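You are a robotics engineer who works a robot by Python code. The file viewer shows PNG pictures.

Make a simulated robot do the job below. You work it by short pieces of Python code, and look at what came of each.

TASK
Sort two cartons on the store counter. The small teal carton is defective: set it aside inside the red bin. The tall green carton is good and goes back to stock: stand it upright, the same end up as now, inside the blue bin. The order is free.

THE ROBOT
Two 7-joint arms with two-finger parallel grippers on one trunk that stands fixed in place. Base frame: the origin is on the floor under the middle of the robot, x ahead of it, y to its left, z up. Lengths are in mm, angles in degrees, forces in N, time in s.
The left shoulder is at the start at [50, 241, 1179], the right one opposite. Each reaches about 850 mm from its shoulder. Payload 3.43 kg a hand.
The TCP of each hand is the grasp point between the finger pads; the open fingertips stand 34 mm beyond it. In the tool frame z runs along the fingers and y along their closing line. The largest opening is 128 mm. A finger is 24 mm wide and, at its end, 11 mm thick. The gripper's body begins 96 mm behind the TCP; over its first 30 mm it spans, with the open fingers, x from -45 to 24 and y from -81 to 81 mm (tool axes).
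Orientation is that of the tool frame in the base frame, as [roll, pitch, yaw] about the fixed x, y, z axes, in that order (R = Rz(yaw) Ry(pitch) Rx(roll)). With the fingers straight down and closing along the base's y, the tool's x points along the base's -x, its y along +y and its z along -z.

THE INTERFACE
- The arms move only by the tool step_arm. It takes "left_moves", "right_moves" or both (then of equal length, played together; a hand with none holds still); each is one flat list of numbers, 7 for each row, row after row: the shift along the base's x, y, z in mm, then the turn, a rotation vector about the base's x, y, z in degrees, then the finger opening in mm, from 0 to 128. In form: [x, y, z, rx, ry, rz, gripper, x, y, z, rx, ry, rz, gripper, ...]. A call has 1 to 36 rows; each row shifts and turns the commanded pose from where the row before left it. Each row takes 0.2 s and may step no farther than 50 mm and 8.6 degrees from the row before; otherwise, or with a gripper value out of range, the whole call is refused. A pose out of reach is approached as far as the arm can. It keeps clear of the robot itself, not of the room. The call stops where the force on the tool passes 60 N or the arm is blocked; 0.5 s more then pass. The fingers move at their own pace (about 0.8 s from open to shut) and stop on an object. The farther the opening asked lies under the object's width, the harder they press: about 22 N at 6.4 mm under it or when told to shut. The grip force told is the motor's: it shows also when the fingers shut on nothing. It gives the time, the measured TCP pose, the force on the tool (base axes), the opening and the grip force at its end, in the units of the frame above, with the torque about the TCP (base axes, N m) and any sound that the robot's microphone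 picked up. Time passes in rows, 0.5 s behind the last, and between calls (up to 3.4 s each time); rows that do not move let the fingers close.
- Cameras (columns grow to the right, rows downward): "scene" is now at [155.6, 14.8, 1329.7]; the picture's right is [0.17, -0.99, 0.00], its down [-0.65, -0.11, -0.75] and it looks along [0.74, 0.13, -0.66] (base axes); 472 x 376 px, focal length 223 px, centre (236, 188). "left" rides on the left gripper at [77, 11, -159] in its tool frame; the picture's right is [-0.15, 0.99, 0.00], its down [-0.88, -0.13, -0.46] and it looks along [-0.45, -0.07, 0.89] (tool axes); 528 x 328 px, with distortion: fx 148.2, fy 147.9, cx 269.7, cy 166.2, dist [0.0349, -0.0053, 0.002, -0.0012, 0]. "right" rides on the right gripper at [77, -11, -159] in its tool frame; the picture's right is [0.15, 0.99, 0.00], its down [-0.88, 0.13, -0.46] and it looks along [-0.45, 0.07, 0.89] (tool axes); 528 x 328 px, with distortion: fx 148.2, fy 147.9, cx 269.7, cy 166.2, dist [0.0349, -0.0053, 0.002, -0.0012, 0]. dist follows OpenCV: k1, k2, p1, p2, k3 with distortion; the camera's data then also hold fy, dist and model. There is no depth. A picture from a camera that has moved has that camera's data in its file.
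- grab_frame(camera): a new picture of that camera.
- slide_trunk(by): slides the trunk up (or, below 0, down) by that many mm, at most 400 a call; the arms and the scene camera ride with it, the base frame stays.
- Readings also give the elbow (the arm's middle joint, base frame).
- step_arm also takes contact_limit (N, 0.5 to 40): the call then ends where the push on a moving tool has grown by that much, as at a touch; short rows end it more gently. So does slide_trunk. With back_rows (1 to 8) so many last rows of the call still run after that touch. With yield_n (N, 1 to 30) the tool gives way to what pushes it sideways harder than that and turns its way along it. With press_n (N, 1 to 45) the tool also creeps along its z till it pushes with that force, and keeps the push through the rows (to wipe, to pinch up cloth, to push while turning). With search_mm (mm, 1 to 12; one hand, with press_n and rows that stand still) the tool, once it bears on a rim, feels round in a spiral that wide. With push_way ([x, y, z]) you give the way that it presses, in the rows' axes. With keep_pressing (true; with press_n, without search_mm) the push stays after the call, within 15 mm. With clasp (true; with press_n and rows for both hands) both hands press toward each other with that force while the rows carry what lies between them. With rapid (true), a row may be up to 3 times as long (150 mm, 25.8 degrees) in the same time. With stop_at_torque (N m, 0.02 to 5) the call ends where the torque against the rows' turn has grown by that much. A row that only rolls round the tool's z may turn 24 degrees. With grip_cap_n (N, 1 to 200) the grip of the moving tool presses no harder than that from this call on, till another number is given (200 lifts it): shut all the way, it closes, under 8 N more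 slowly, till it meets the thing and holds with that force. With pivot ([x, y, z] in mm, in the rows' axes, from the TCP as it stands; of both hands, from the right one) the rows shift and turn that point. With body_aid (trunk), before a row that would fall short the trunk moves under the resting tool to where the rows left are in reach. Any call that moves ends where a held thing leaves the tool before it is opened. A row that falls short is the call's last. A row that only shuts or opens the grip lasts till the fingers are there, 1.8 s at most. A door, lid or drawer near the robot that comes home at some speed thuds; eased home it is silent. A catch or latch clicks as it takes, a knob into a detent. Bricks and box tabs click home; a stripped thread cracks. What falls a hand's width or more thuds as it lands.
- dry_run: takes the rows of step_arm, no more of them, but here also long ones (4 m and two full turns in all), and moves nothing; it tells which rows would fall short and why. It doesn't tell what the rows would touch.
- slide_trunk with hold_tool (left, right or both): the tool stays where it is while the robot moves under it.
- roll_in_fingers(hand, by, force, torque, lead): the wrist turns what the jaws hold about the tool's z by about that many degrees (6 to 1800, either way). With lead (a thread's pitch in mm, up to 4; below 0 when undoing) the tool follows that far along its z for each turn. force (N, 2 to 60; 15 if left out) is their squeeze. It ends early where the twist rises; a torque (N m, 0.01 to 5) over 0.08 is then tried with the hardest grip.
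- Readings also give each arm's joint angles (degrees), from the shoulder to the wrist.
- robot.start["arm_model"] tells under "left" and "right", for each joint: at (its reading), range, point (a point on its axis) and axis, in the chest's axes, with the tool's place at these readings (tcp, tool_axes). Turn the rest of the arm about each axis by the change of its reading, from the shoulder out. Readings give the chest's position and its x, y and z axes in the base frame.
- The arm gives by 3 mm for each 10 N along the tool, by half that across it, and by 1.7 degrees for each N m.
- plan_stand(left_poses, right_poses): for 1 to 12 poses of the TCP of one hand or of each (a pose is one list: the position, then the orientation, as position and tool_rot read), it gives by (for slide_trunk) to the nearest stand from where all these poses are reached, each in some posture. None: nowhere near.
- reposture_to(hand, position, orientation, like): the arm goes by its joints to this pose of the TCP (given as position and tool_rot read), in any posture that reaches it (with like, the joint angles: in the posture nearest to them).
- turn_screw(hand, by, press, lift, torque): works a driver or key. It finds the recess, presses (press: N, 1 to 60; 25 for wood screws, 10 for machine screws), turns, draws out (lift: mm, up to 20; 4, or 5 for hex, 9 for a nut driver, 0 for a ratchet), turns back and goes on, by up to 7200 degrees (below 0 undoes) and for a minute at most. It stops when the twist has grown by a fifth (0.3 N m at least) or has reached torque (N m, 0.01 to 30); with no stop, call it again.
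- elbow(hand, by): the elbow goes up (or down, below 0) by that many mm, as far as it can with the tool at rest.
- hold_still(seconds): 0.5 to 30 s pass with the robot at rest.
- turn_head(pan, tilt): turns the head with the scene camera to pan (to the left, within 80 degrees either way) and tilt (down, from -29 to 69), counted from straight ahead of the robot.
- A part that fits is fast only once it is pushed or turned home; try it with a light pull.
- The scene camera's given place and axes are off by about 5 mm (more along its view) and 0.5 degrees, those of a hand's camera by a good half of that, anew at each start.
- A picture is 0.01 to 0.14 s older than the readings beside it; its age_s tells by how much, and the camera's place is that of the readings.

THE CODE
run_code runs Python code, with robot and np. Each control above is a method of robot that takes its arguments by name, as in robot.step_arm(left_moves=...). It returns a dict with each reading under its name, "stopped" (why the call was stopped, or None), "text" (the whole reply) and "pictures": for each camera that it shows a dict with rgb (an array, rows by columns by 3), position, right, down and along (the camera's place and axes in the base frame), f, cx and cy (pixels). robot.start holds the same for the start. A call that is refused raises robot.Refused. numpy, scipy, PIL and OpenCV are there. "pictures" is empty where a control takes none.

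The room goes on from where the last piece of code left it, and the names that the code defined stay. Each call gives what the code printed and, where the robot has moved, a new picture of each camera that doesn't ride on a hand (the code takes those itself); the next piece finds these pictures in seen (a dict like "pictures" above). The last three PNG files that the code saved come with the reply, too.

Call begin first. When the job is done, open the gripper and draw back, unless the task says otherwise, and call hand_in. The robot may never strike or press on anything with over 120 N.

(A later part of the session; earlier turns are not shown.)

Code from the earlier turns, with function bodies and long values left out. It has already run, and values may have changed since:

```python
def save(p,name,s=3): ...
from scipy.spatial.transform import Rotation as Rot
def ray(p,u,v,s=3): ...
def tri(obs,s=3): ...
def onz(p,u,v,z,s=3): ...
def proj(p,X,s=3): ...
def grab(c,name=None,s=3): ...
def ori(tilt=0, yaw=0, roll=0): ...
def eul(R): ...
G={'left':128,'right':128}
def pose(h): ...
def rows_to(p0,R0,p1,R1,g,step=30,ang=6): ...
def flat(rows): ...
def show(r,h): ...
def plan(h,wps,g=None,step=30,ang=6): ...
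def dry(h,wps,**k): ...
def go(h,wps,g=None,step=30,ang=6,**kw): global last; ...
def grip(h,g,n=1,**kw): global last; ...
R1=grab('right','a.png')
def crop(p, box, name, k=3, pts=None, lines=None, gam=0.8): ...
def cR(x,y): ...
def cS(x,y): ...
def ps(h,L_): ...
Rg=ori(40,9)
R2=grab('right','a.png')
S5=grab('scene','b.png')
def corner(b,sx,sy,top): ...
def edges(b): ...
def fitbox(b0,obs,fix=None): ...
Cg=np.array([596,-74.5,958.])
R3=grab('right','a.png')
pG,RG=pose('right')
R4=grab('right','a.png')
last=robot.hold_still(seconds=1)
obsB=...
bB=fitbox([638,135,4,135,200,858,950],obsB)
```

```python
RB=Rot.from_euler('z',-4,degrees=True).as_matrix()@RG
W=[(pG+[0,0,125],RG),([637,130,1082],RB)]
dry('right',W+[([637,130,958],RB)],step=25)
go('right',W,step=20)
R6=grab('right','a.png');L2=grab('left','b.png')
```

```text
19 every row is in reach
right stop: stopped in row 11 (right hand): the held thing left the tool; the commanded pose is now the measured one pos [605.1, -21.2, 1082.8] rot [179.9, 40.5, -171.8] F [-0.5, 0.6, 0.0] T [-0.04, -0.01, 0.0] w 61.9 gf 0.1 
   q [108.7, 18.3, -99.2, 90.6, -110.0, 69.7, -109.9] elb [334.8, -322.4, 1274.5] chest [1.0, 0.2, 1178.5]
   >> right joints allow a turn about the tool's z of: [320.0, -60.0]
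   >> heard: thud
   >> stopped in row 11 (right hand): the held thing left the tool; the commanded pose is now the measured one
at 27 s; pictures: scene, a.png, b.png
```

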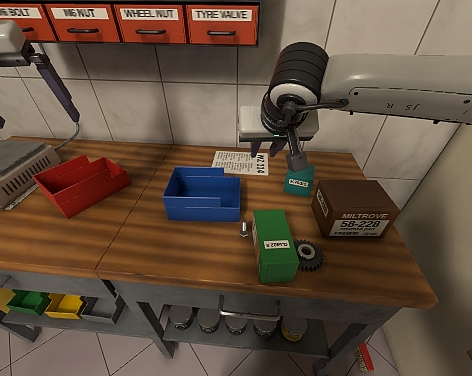

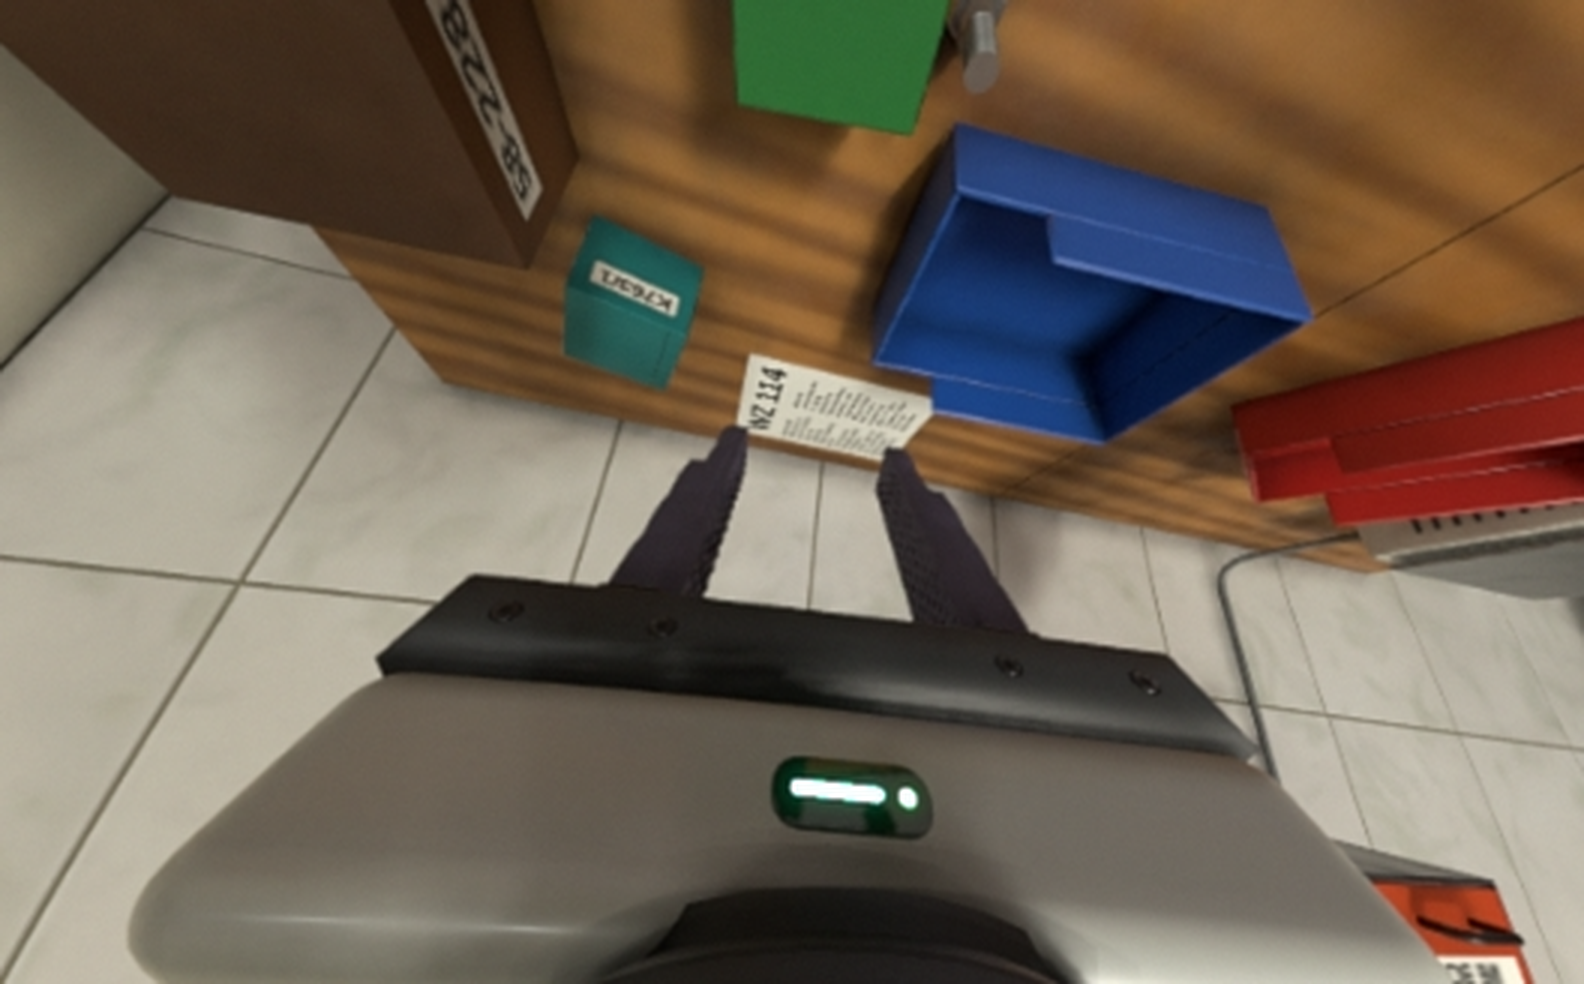

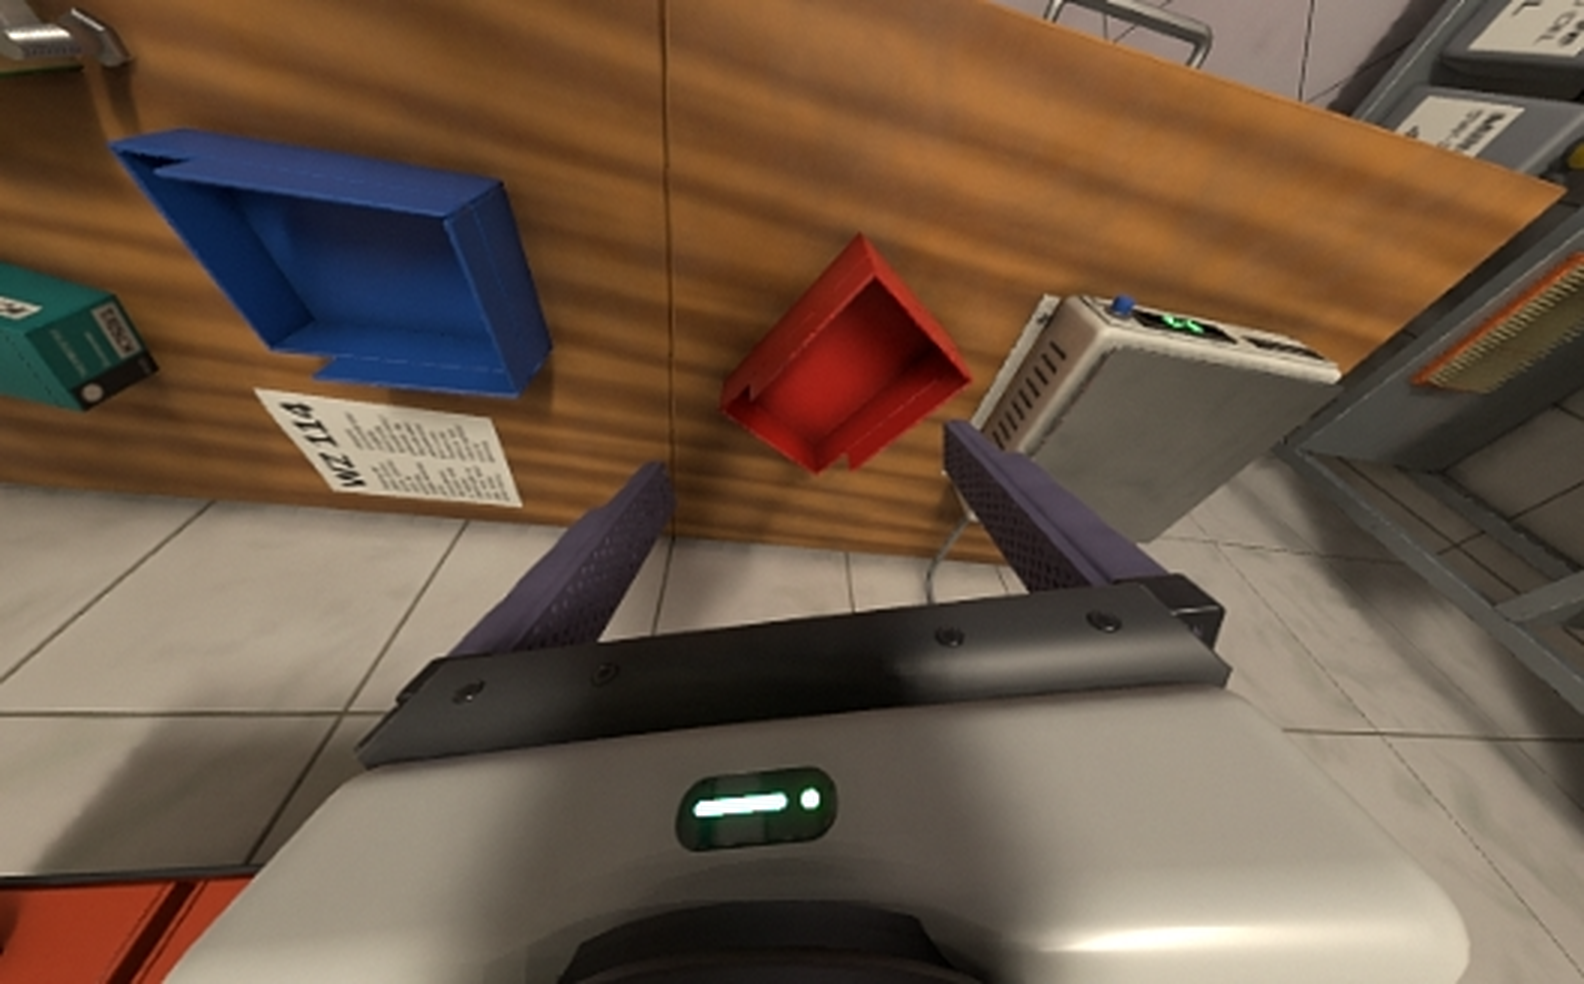

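```python
G['right']=128
go('right',[([500,-55,1110],ori(15,5))])
R7=grab('right','a.png');S6=grab('scene')
crop(S6,(680,580,1020,880),'b.png',3)
crop(S5,(680,580,1020,880),'c.png',3)
```

```text
right stop: None pos [499.6, -54.8, 1109.6] rot [-179.9, 15.0, -175.0] F [-0.3, -0.3, -0.9] T [0.0, -0.01, -0.03] w 128.0 gf 0.1 
   q [113.3, 21.0, -91.4, 90.6, -81.9, 90.3, -115.2] elb [323.4, -332.9, 1297.1] chest [1.0, 0.0, 1178.4]
   >> right joints allow a turn about the tool's z of: [310.0, -50.0]
at 29 s; pictures: scene, a.png, b.png, c.png
```

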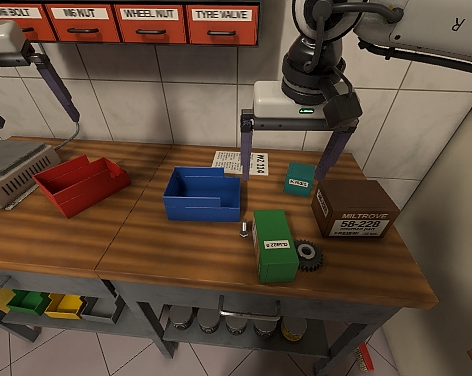

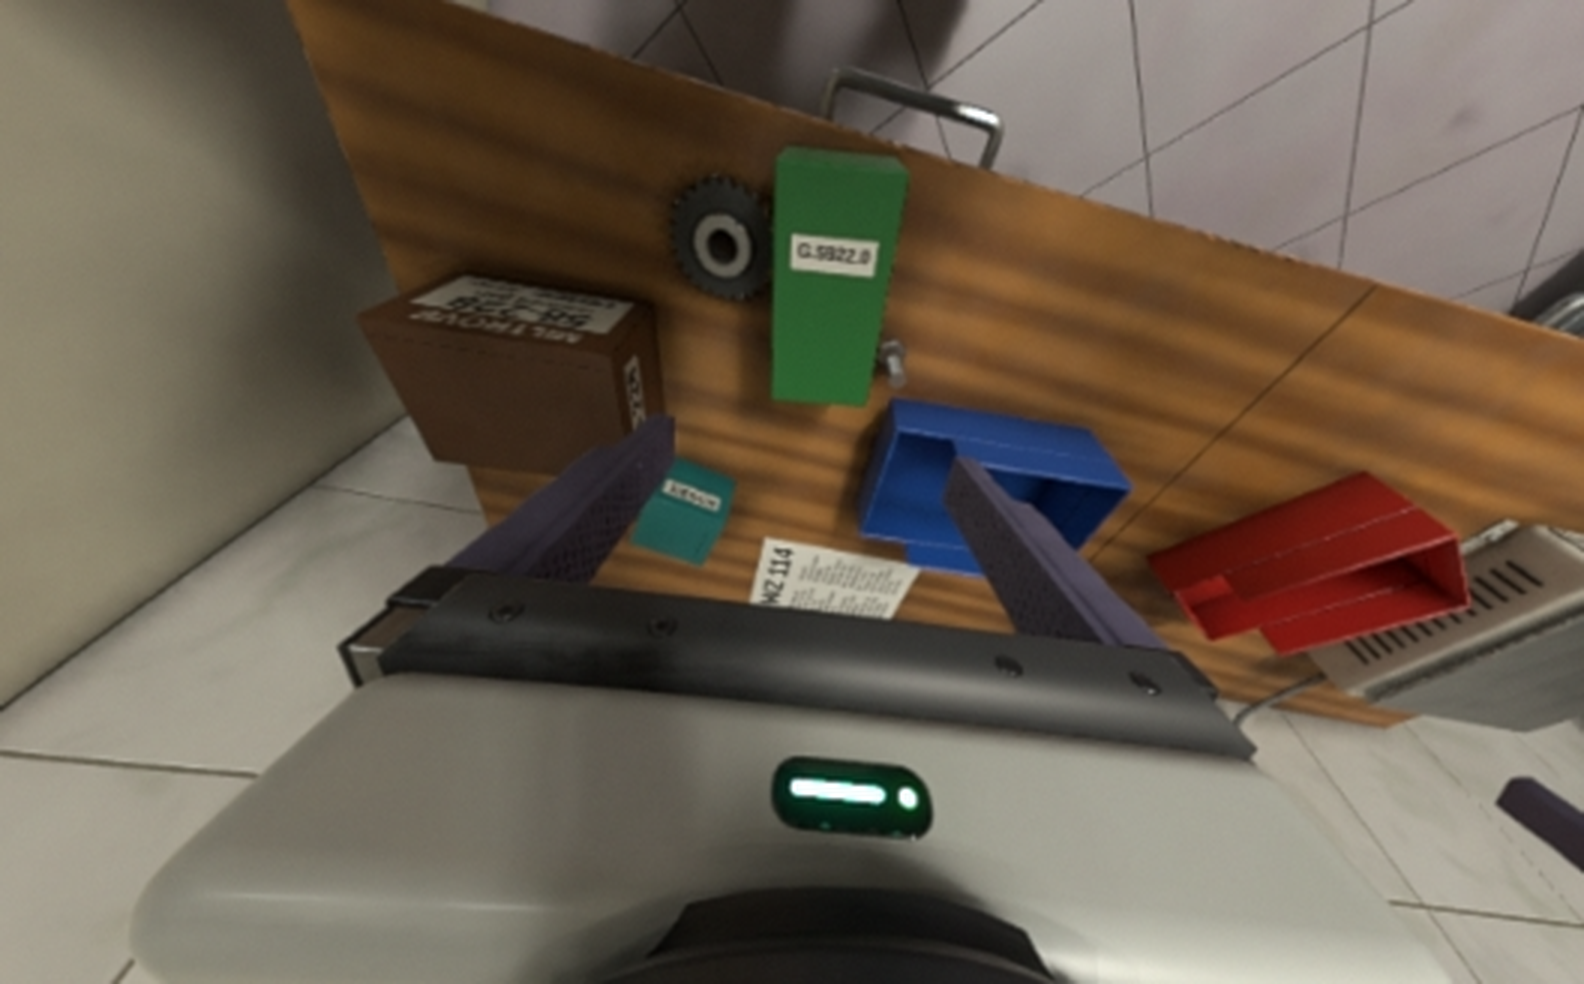

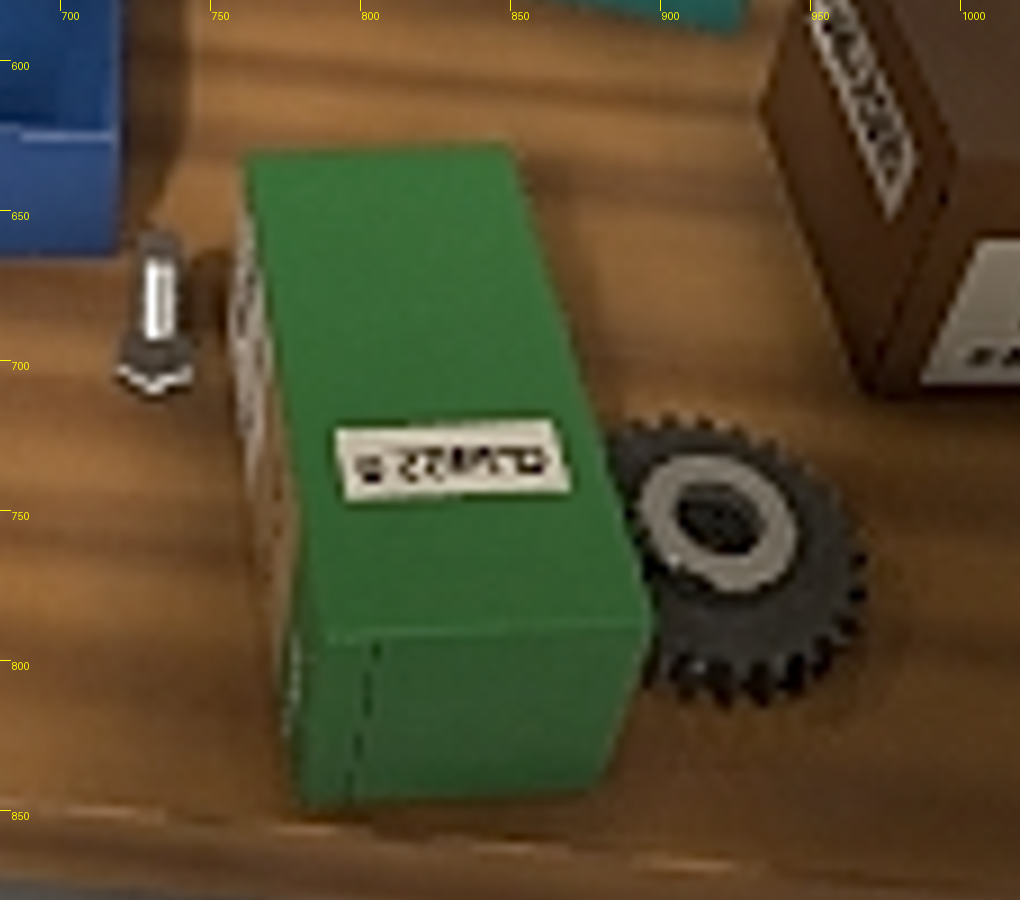

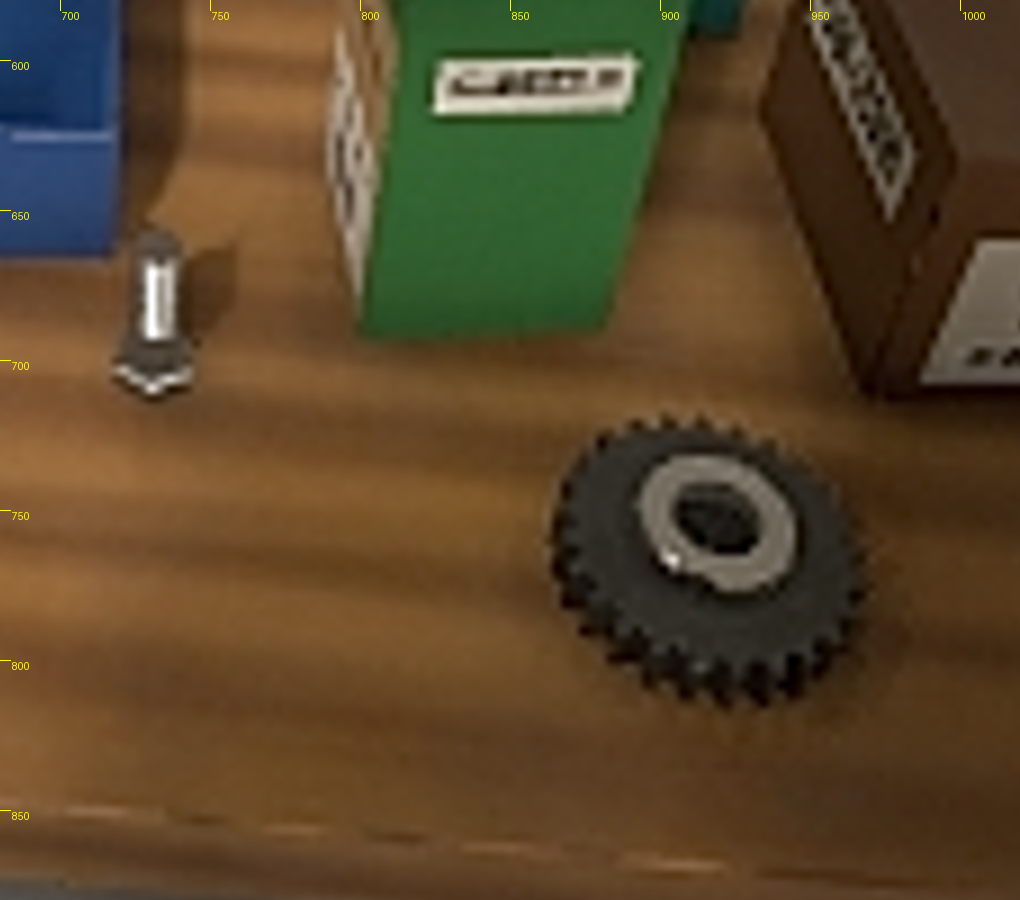

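```python
obs=[((-1,-1,1),(R7,775,162)),((-1,1,1),(R7,908,172)),((1,1,1),(R7,866,405)),((1,-1,1),(R7,772,400)),((-1,-1,0),(R7,785,147)),
((1,1,1),(R6,912,135)),((1,-1,1),(R6,738,104))]
bL=fitbox([490,-45,10,148,75,860,935],obs,fix={3:148.5,4:75})
crop(R7,(650,120,980,440),'a.png',3,lines=edges(bL))
print('gear hub top',tri([(R7,722,245),(R1,822,159),(R2,769,109)]))
print('bolt top',tri([(R7,897,381),(R1,994,281),(R2,977,321),(R4,1109,374),(R6,981,83)]))
print('gear tooth', tri([(R4,735,115),(R3,735,97)]))
crop(R2,(660,0,900,210),'b.png',4)
crop(R1,(740,60,900,240),'c.png',4)
```

```text
[486.1 -52.1   9.5 148.6  74.9 846.4 934.2] rms 1.58
gear hub top (array([ 480.8, -134.3,  882.3]), [0.7, 0.4, 0.5])
bolt top (array([536.4,  17.2, 913.4]), [1.4, 1.9, 1.3, 0.8, 3.5])
gear tooth (array([ 551. , -131.1,  821.5]), [0.8, 0.8])
at 29 s; pictures: a.png, b.png, c.png
```

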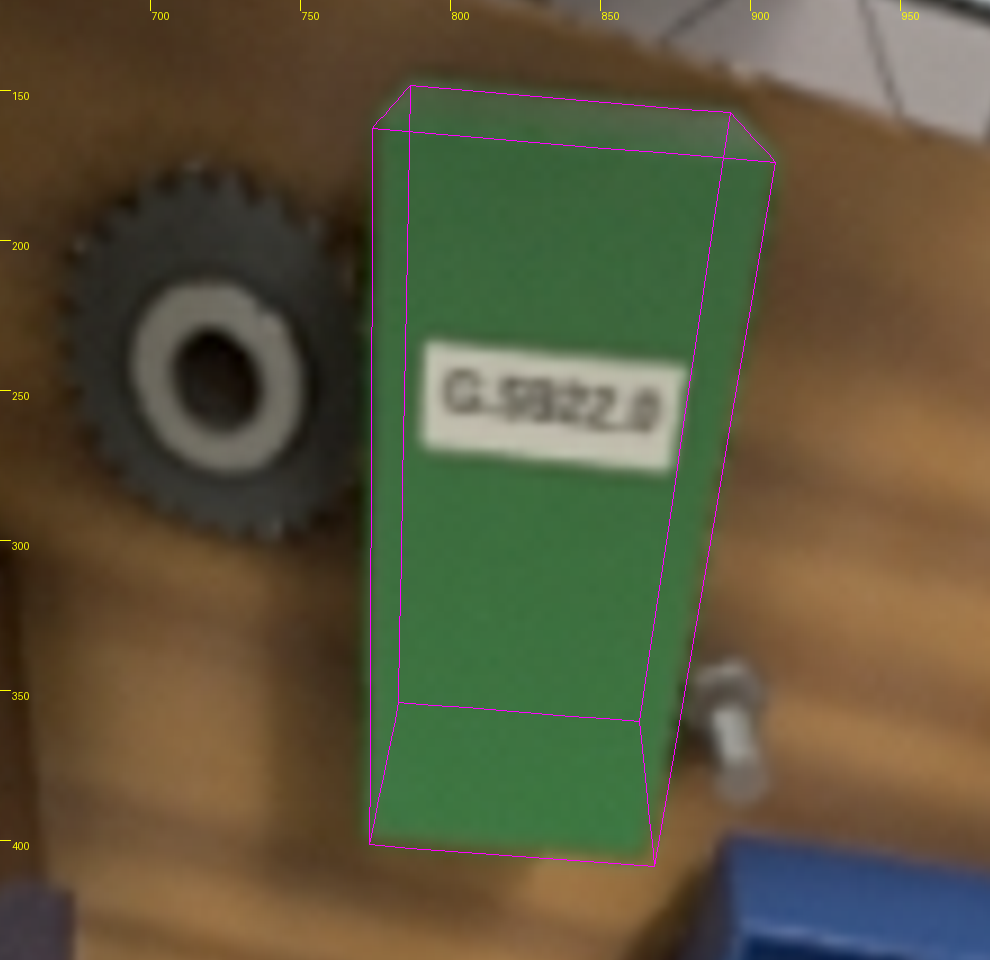

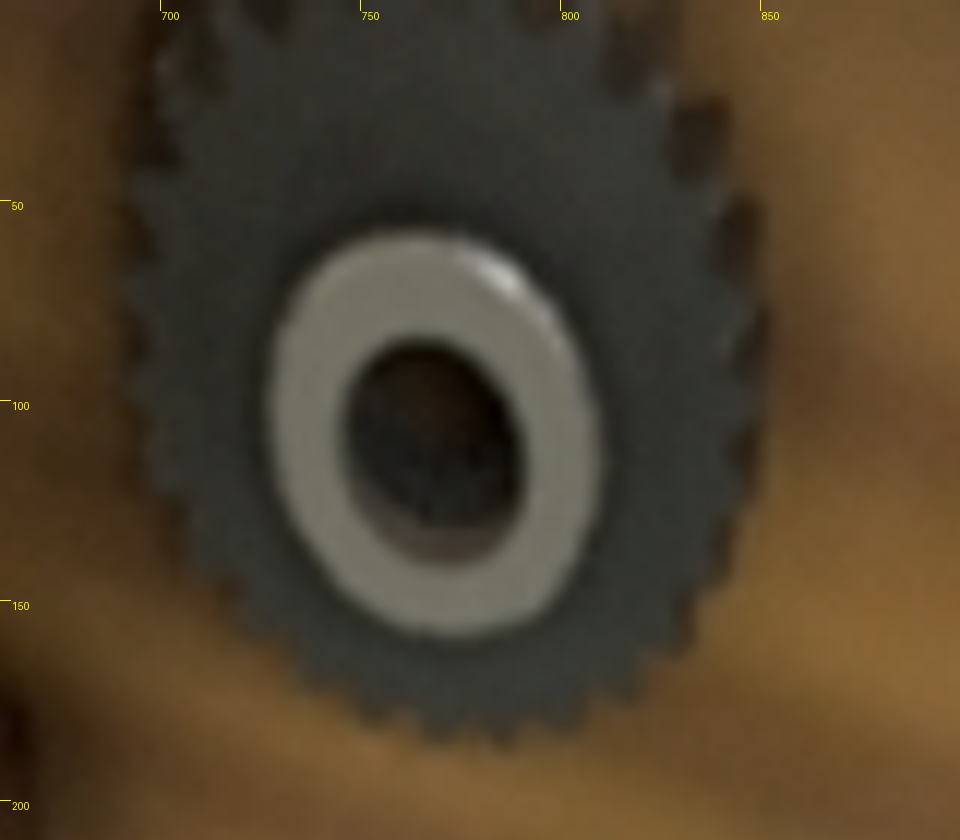

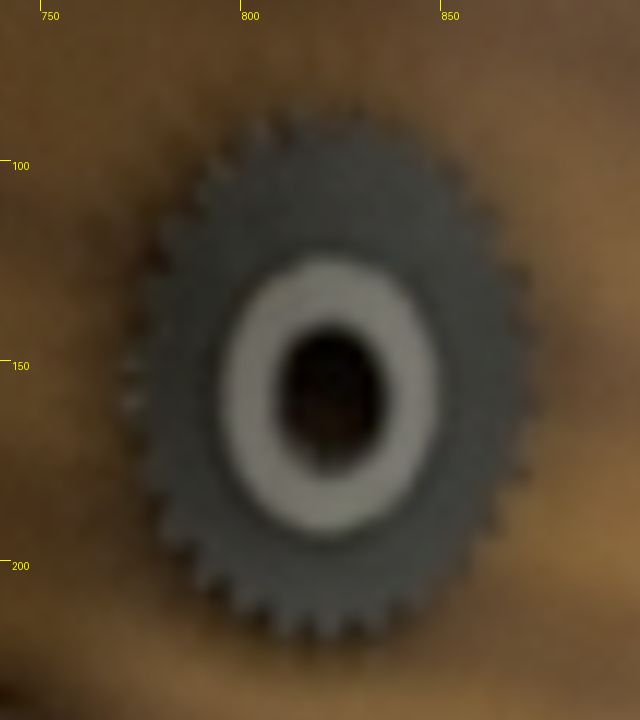

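```python
yawL=9.5
Rp=ori(45,yawL); u=np.array([np.cos(np.radians(yawL)),np.sin(np.radians(yawL)),0])
Cp=np.array([486.1,-52.1,918])-12*u
bL[5]=860;bL[6]=935
cor=np.array([corner(bL,sx,sy,t) for sx in(-1,1) for sy in (-1,1) for t in (0,1)])
corT=(cor-Cp)@Rp
upT=Rp.T@(-u)
Pr=np.array([560,-50,1025.])
for a in range(0,181,20):
    Rr=ori(45,yawL,a); c=corT@Rr.T+Pr
    print(a,c.min(0).round(),c.max(0).round(),(Rr@upT).round(2), 'low',c[c[:,2].argmin()].round())
W=[(Cp-70*Rp[:,2]+[0,0,30],Rp),(Cp,Rp),(Cp+[0,0,70],Rp),(Pr,Rp),(Pr,ori(45,yawL,90)),(Pr,ori(45,yawL,180)),([560,-50,1065],ori(45,yawL,180)),([617,130,1065],ori(45,5,180)),([617,130,950],ori(45,5,180))]
dry('right',W,step=100,ang=20)
```

```text
0 [492. -97. 967.] [6.510e+02 1.000e+00 1.042e+03] [-0.99 -0.17 -0.  ] low [505. -97. 967.]
20 [494. -97. 957.] [ 649.    5. 1052.] [-1.    0.08  0.03] low [642. -79. 957.]
40 [ 488. -115.  947.] [ 656.   27. 1064.] [-0.95  0.3   0.12] low [632. -80. 947.]
60 [ 486. -125.  937.] [ 661.   40. 1076.] [-0.84  0.48  0.25] low [622. -76. 937.]
80 [ 487. -124.  929.] [ 662.   41. 1087.] [-0.69  0.59  0.41] low [612. -68. 929.]
100 [ 493. -119.  924.] [ 659.   36. 1095.] [-0.52  0.62  0.59] low [605. -56. 924.]
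120 [ 502. -126.  923.] [ 653.   42. 1099.] [-0.35  0.56  0.75] low [601. -42. 923.]
140 [ 513. -123.  925.] [ 644.   37. 1099.] [-0.19  0.43  0.88] low [601. -27. 925.]
160 [ 525. -110.  930.] [ 634.   21. 1095.] [-0.07  0.23  0.97] low [604. -14. 930.]
180 [537. -90. 939.] [ 623.   -3. 1087.] [0. 0. 1.] low [611.  -3. 939.]
20 every row is in reach
at 29 s; pictures: scene
```

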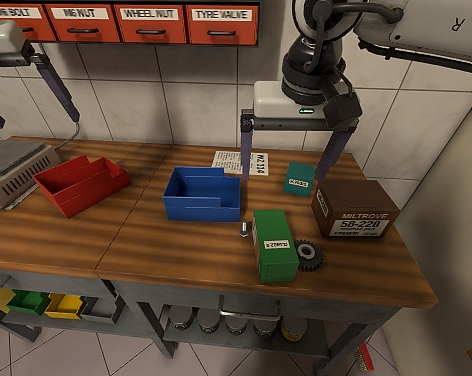

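```python
go('right',[(Cp+[0,0,130],Rp)],g=96)
go('right',[(Cp+[0,0,58],Rp)],step=20)
R8=grab('right','a.png')
crop(R8,(560,200,1060,620),'b.png',2.5,lines=edges(bL))
```

```text
right stop: None pos [473.0, -55.2, 1049.7] rot [179.7, 45.1, -170.6] F [-0.5, -0.5, 0.5] T [0.01, -0.01, 0.02] w 102.6 gf 0.0 
   q [110.4, 29.8, -102.1, 127.5, -123.0, 77.9, -84.9] elb [313.3, -377.4, 1276.3] chest [1.0, -0.1, 1178.3]
   >> right joints allow a turn about the tool's z of: [300.0, -120.0]
right stop: None pos [477.2, -54.3, 973.2] rot [-179.5, 45.1, -170.2] F [-0.6, -0.7, -0.7] T [-0.01, -0.05, -0.01] w 95.9 gf 0.1 
   q [101.4, 27.6, -109.4, 126.7, -136.8, 76.7, -79.2] elb [329.5, -366.1, 1228.5] chest [0.9, -0.1, 1178.3]
   >> right joints allow a turn about the tool's z of: [290.0, -130.0]
at 33 s; pictures: scene, a.png, b.png
```

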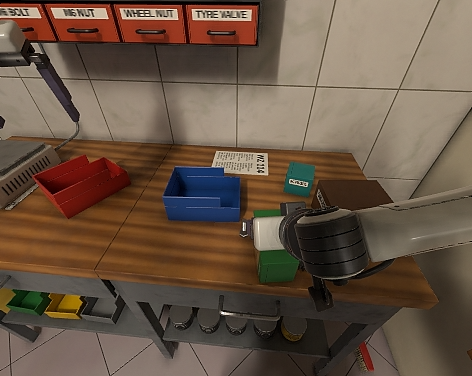

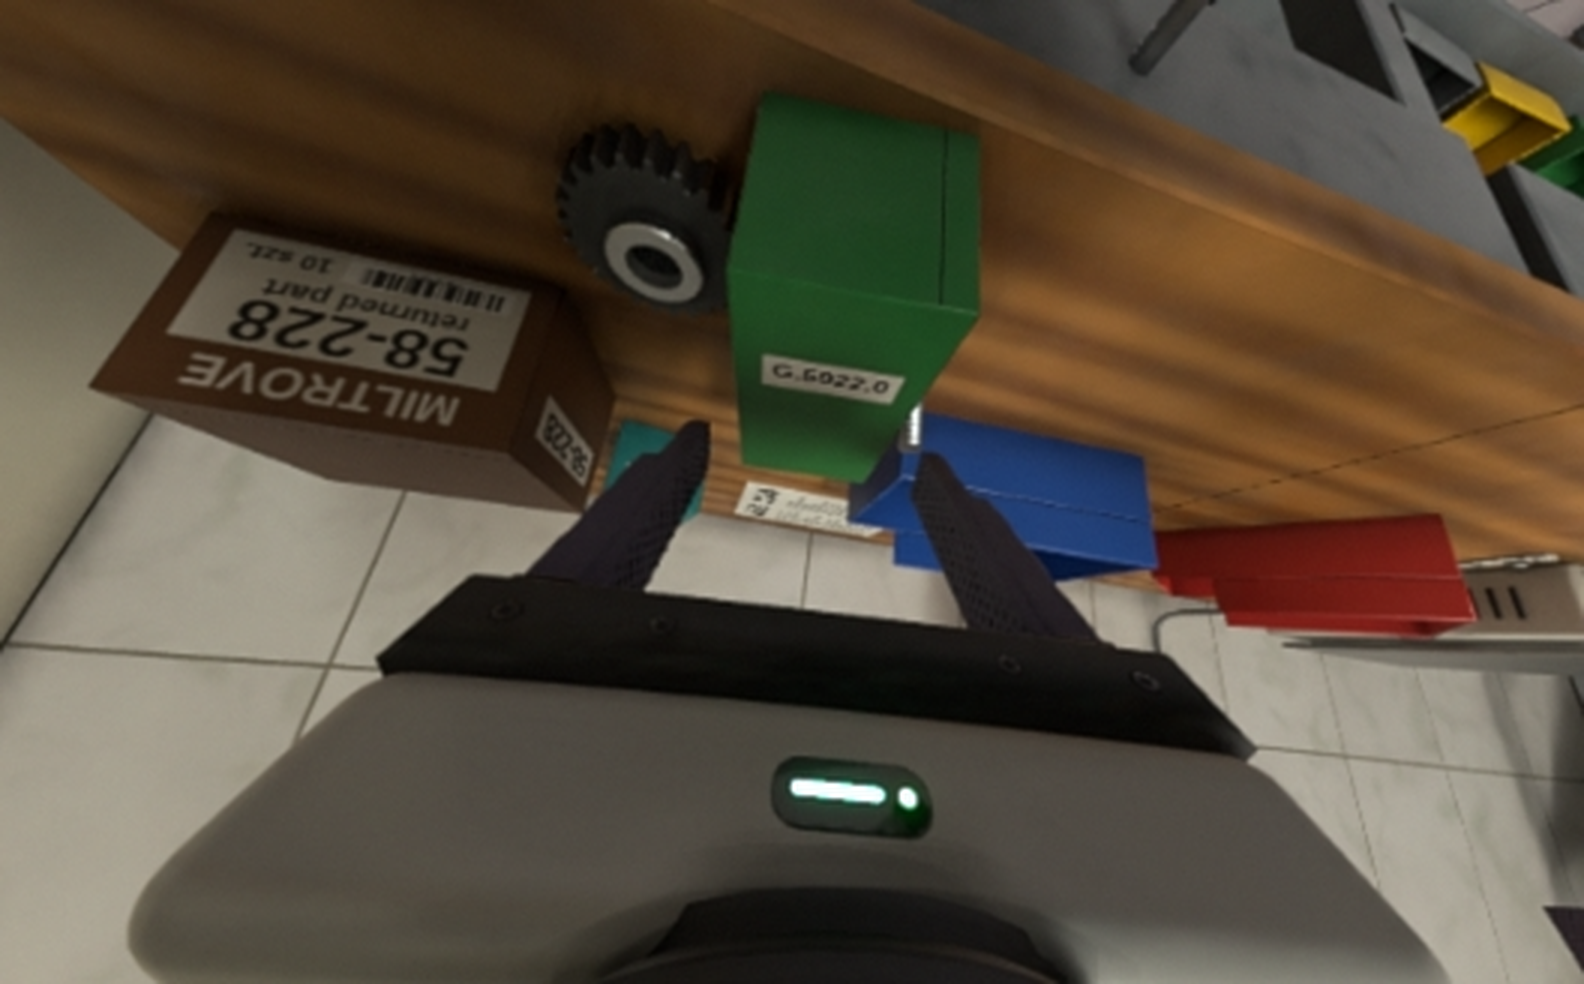

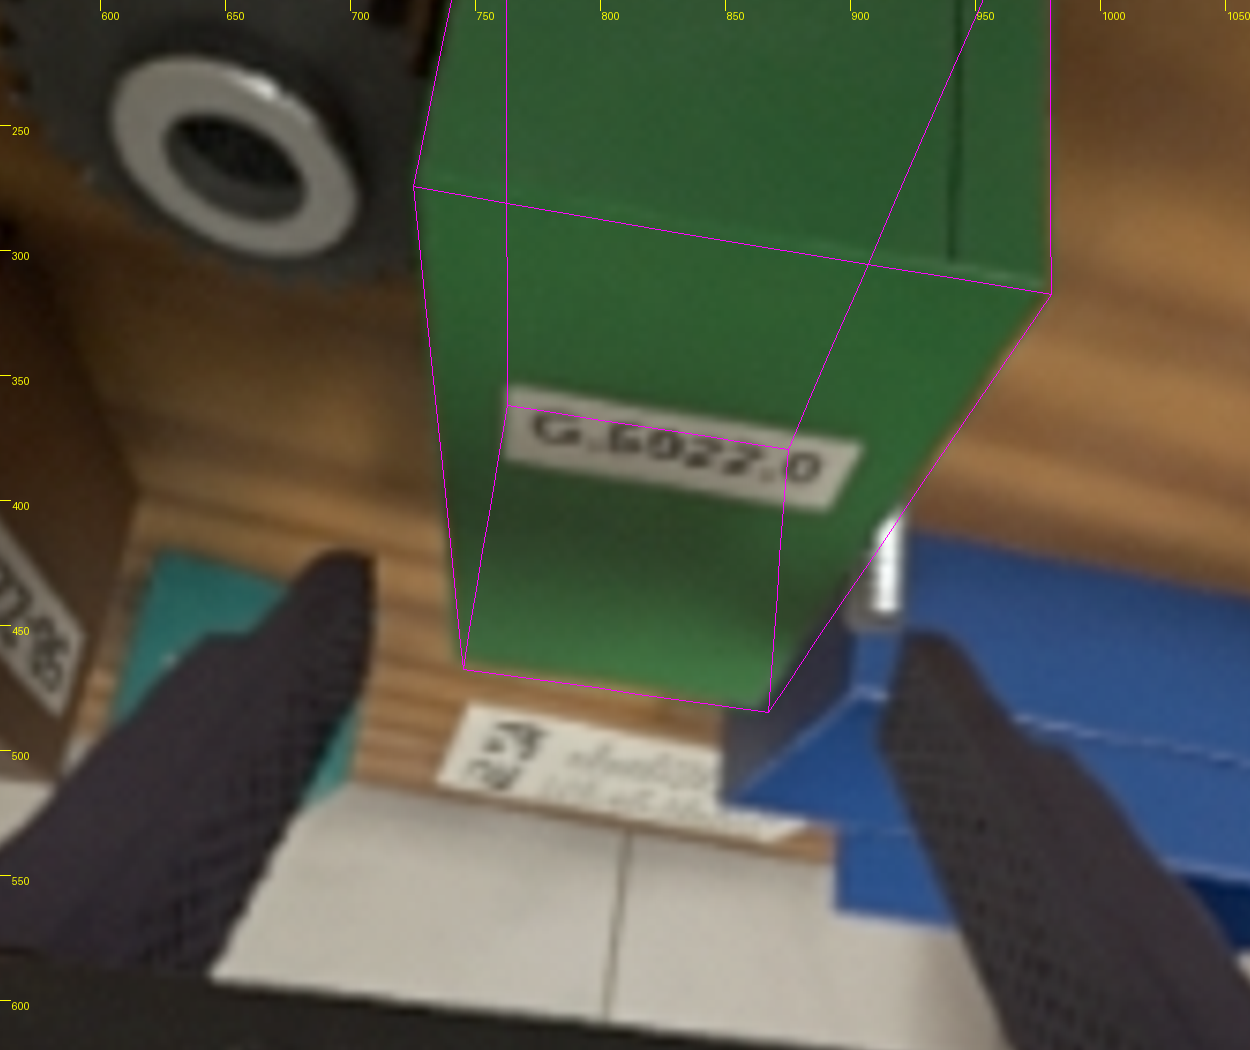

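```python
def settle():
    global last
    last=robot.hold_still(seconds=0.5)
_go=go
def go(h,wps,**k):
    settle(); return _go(h,wps,**k)
Cp[2]=915
go('right',[(Cp+[0,0,40],Rp)],g=92,step=10,contact_limit=4)
go('right',[(Cp,Rp)],step=8,contact_limit=4)
R9=grab('right','a.png')
```

```text
right stop: None pos [475.5, -52.9, 955.0] rot [179.9, 44.8, -170.5] F [-0.5, -0.6, -0.5] T [-0.03, 0.0, 0.0] w 92.0 gf 0.0 
   q [99.2, 26.9, -110.8, 126.3, -139.5, 76.4, -77.8] elb [332.6, -365.6, 1219.4] chest [1.0, 0.0, 1178.3]
   >> right joints allow a turn about the tool's z of: [290.0, -130.0]
right stop: None pos [472.9, -53.5, 917.0] rot [179.9, 44.8, -170.5] F [0.1, 0.3, -0.1] T [0.02, -0.01, 0.01] w 92.0 gf 0.0 
   q [94.9, 25.6, -114.9, 124.7, -146.3, 75.5, -74.5] elb [336.3, -357.4, 1195.1] chest [1.0, -0.1, 1178.5]
   >> right joints allow a turn about the tool's z of: [280.0, -130.0]
at 37 s; pictures: scene, a.png
```

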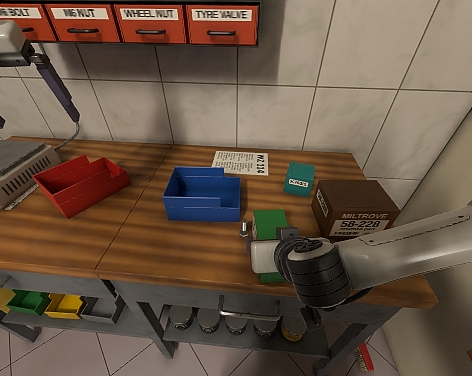

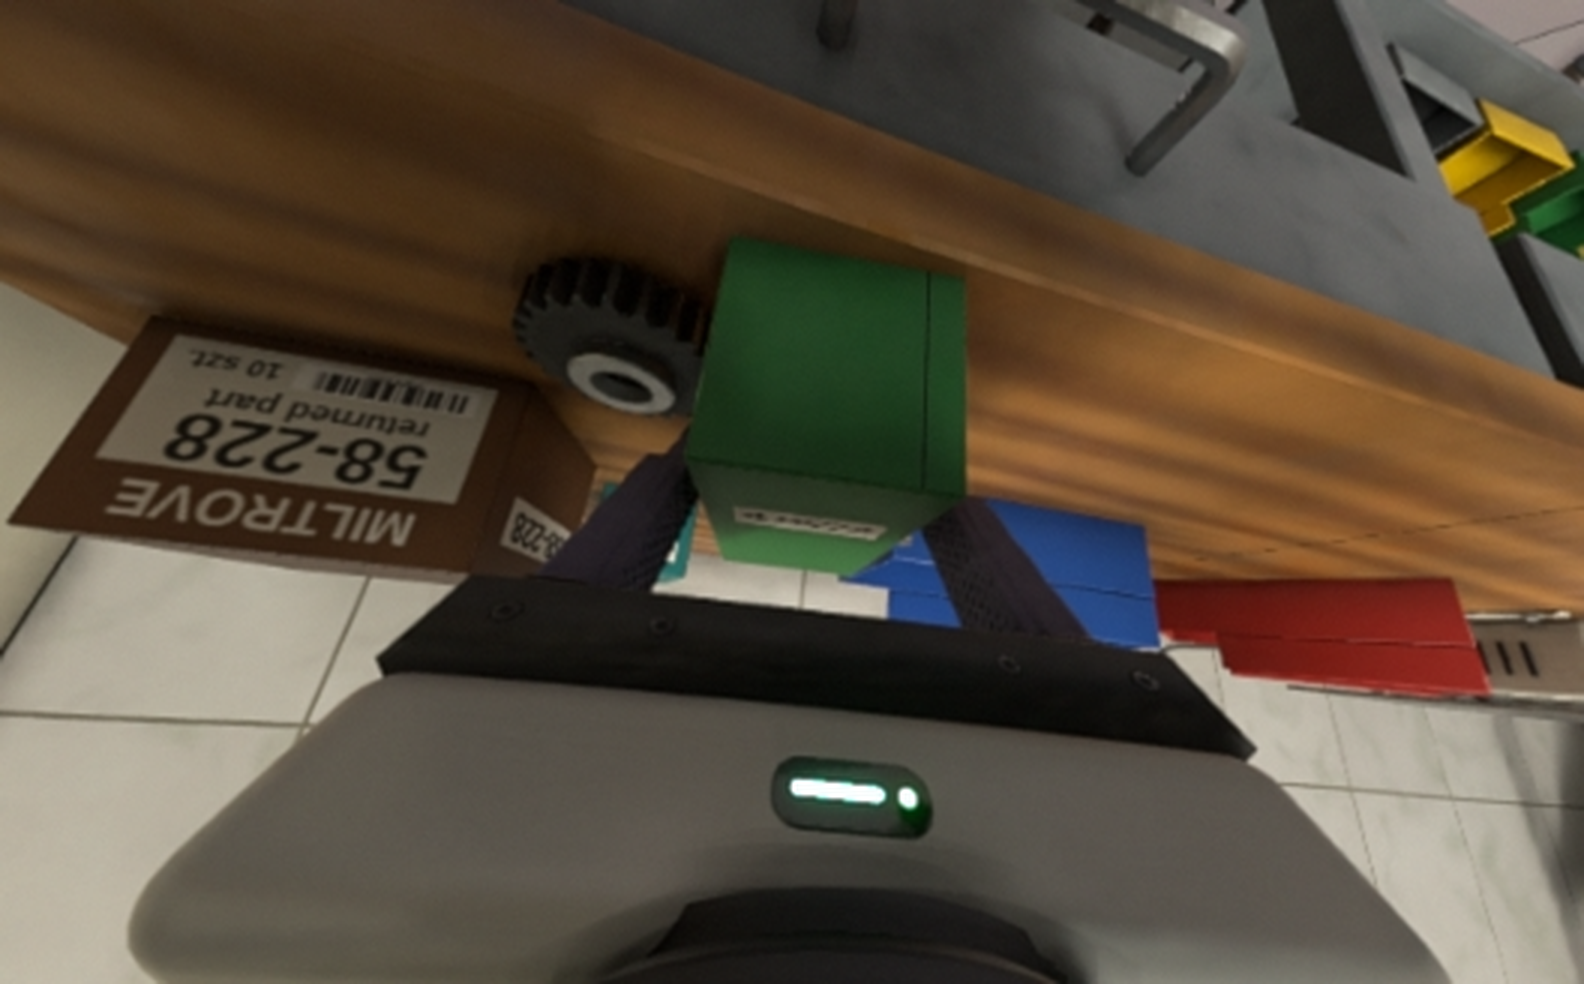

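```python
grip('right',78,2)
grip('right',0,4,grip_cap_n=200)
settle(); pG,RG=pose('right')
Ra=grab('right')
go('right',[(pG+[0,0,30],RG)],step=6)
last=robot.hold_still(seconds=3); show(last,'right')
Rb=grab('right')
crop(Ra,(600,180,1060,620),'a.png',2);crop(Rb,(600,180,1060,620),'b.png',2)
```

```text
right stop: None pos [472.9, -53.5, 916.8] rot [-179.9, 45.1, -170.5] F [-0.7, -0.4, 0.4] T [0.0, 0.0, 0.0] w 77.5 gf 0.0 
   q [94.8, 25.6, -115.0, 124.8, -146.8, 75.7, -74.2] elb [338.2, -359.4, 1192.9] chest [1.0, -0.1, 1178.5]
   >> right joints allow a turn about the tool's z of: [280.0, -130.0]
right stop: None pos [473.0, -53.5, 916.9] rot [-179.8, 45.1, -170.4] F [0.1, 0.1, -0.8] T [-0.07, 0.11, 0.0] w 74.7 gf 22.4 
   q [94.8, 25.5, -115.1, 124.8, -146.9, 75.7, -74.2] elb [335.5, -361.2, 1192.4] chest [1.0, -0.1, 1178.5]
   >> right joints allow a turn about the tool's z of: [280.0, -130.0]
right stop: None pos [470.5, -55.1, 945.2] rot [-179.9, 44.9, -170.5] F [-0.1, 0.1, -1.5] T [0.02, 0.06, 0.0] w 74.7 gf 22.7 
   q [98.2, 26.6, -112.4, 126.7, -142.0, 76.5, -76.1] elb [334.6, -364.2, 1213.9] chest [1.0, -0.1, 1178.5]
   >> right joints allow a turn about the tool's z of: [290.0, -130.0]
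right stop: None pos [470.8, -55.3, 944.8] rot [-179.9, 44.9, -170.5] F [0.4, 0.0, -2.2] T [0.02, 0.03, 0.04] w 74.7 gf 22.4 
   q [98.2, 26.6, -112.4, 126.7, -142.0, 76.5, -76.1] elb [334.6, -364.2, 1213.9] chest [1.1, -0.1, 1178.5]
at 45 s; pictures: scene, a.png, b.png
```

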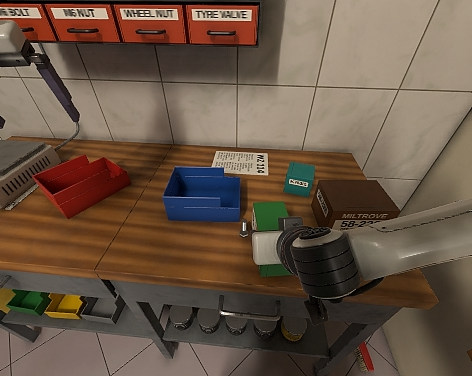

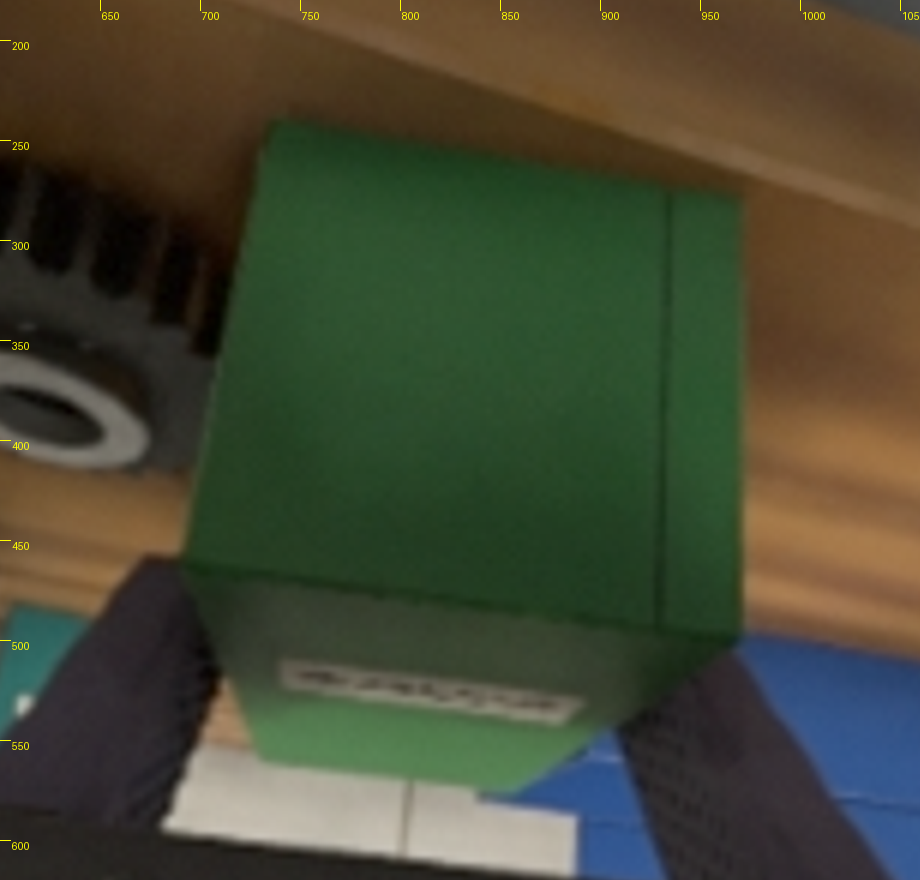

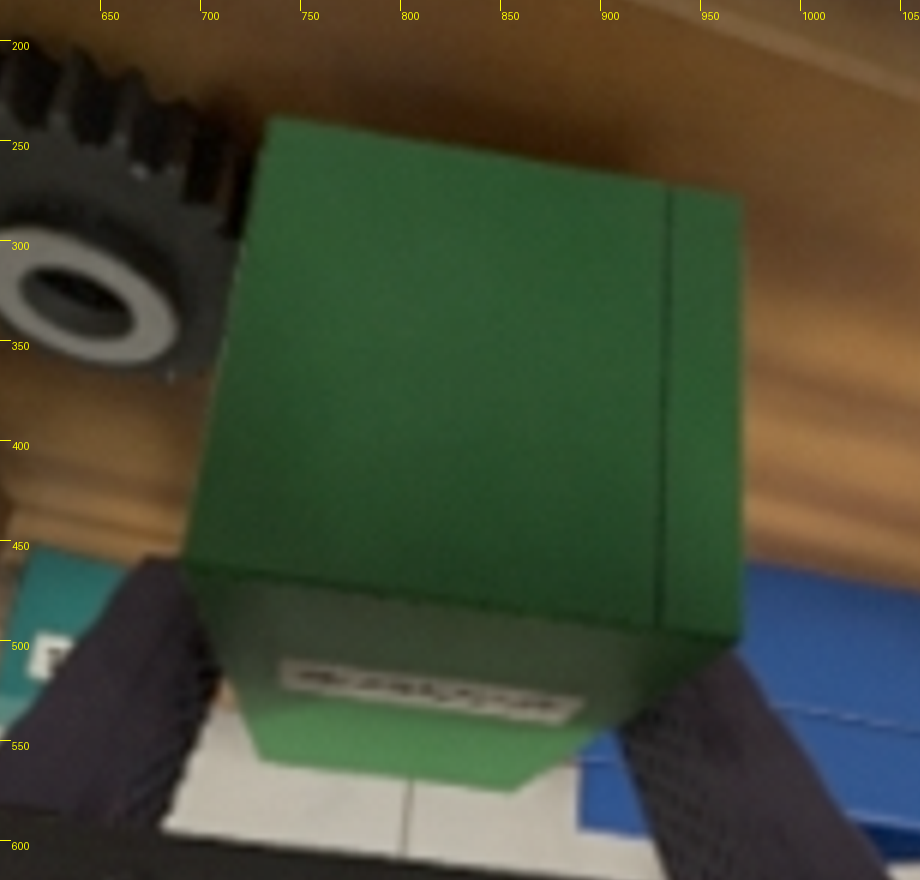

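```python
Rz=lambda a: Rot.from_euler('z',a,degrees=True).as_matrix()
corT=(cor-pG)@RG; upT=RG.T@(-u)
Pr=np.array([575,-72,995.])
go('right',[([490,-60,965],RG),([560,-72,970],RG),(Pr,RG)],step=10)
Rc=grab('right'); crop(Rc,(600,180,1060,620),'a.png',2)
if not last['stopped']:
    go('right',[(Pr,RG@Rz(90))],ang=4)
    Rd=grab('right'); crop(Rd,(600,180,1060,620),'b.png',2)
    grab('scene','c.png',2)
```

```text
right stop: None pos [579.1, -72.4, 994.2] rot [-179.9, 44.9, -170.6] F [-0.7, -0.1, -1.0] T [-0.04, -0.02, -0.02] w 74.7 gf 21.9 
   q [103.9, 29.0, -109.7, 108.1, -129.1, 62.4, -95.3] elb [324.2, -374.7, 1242.3] chest [1.1, -0.1, 1178.2]
   >> right joints allow a turn about the tool's z of: [310.0, -100.0]
right stop: None pos [572.3, -71.7, 997.0] rot [134.6, 0.4, 99.2] F [0.2, -0.7, -1.8] T [0.0, 0.01, 0.0] w 74.7 gf 21.5 
   q [87.7, 31.5, -90.5, 109.5, -136.1, 74.6, -14.9] elb [324.4, -383.2, 1168.3] chest [1.1, -0.1, 1178.2]
   >> right joints allow a turn about the tool's z of: [220.0, -190.0]
at 54 s; pictures: scene, a.png, b.png, c.png
```

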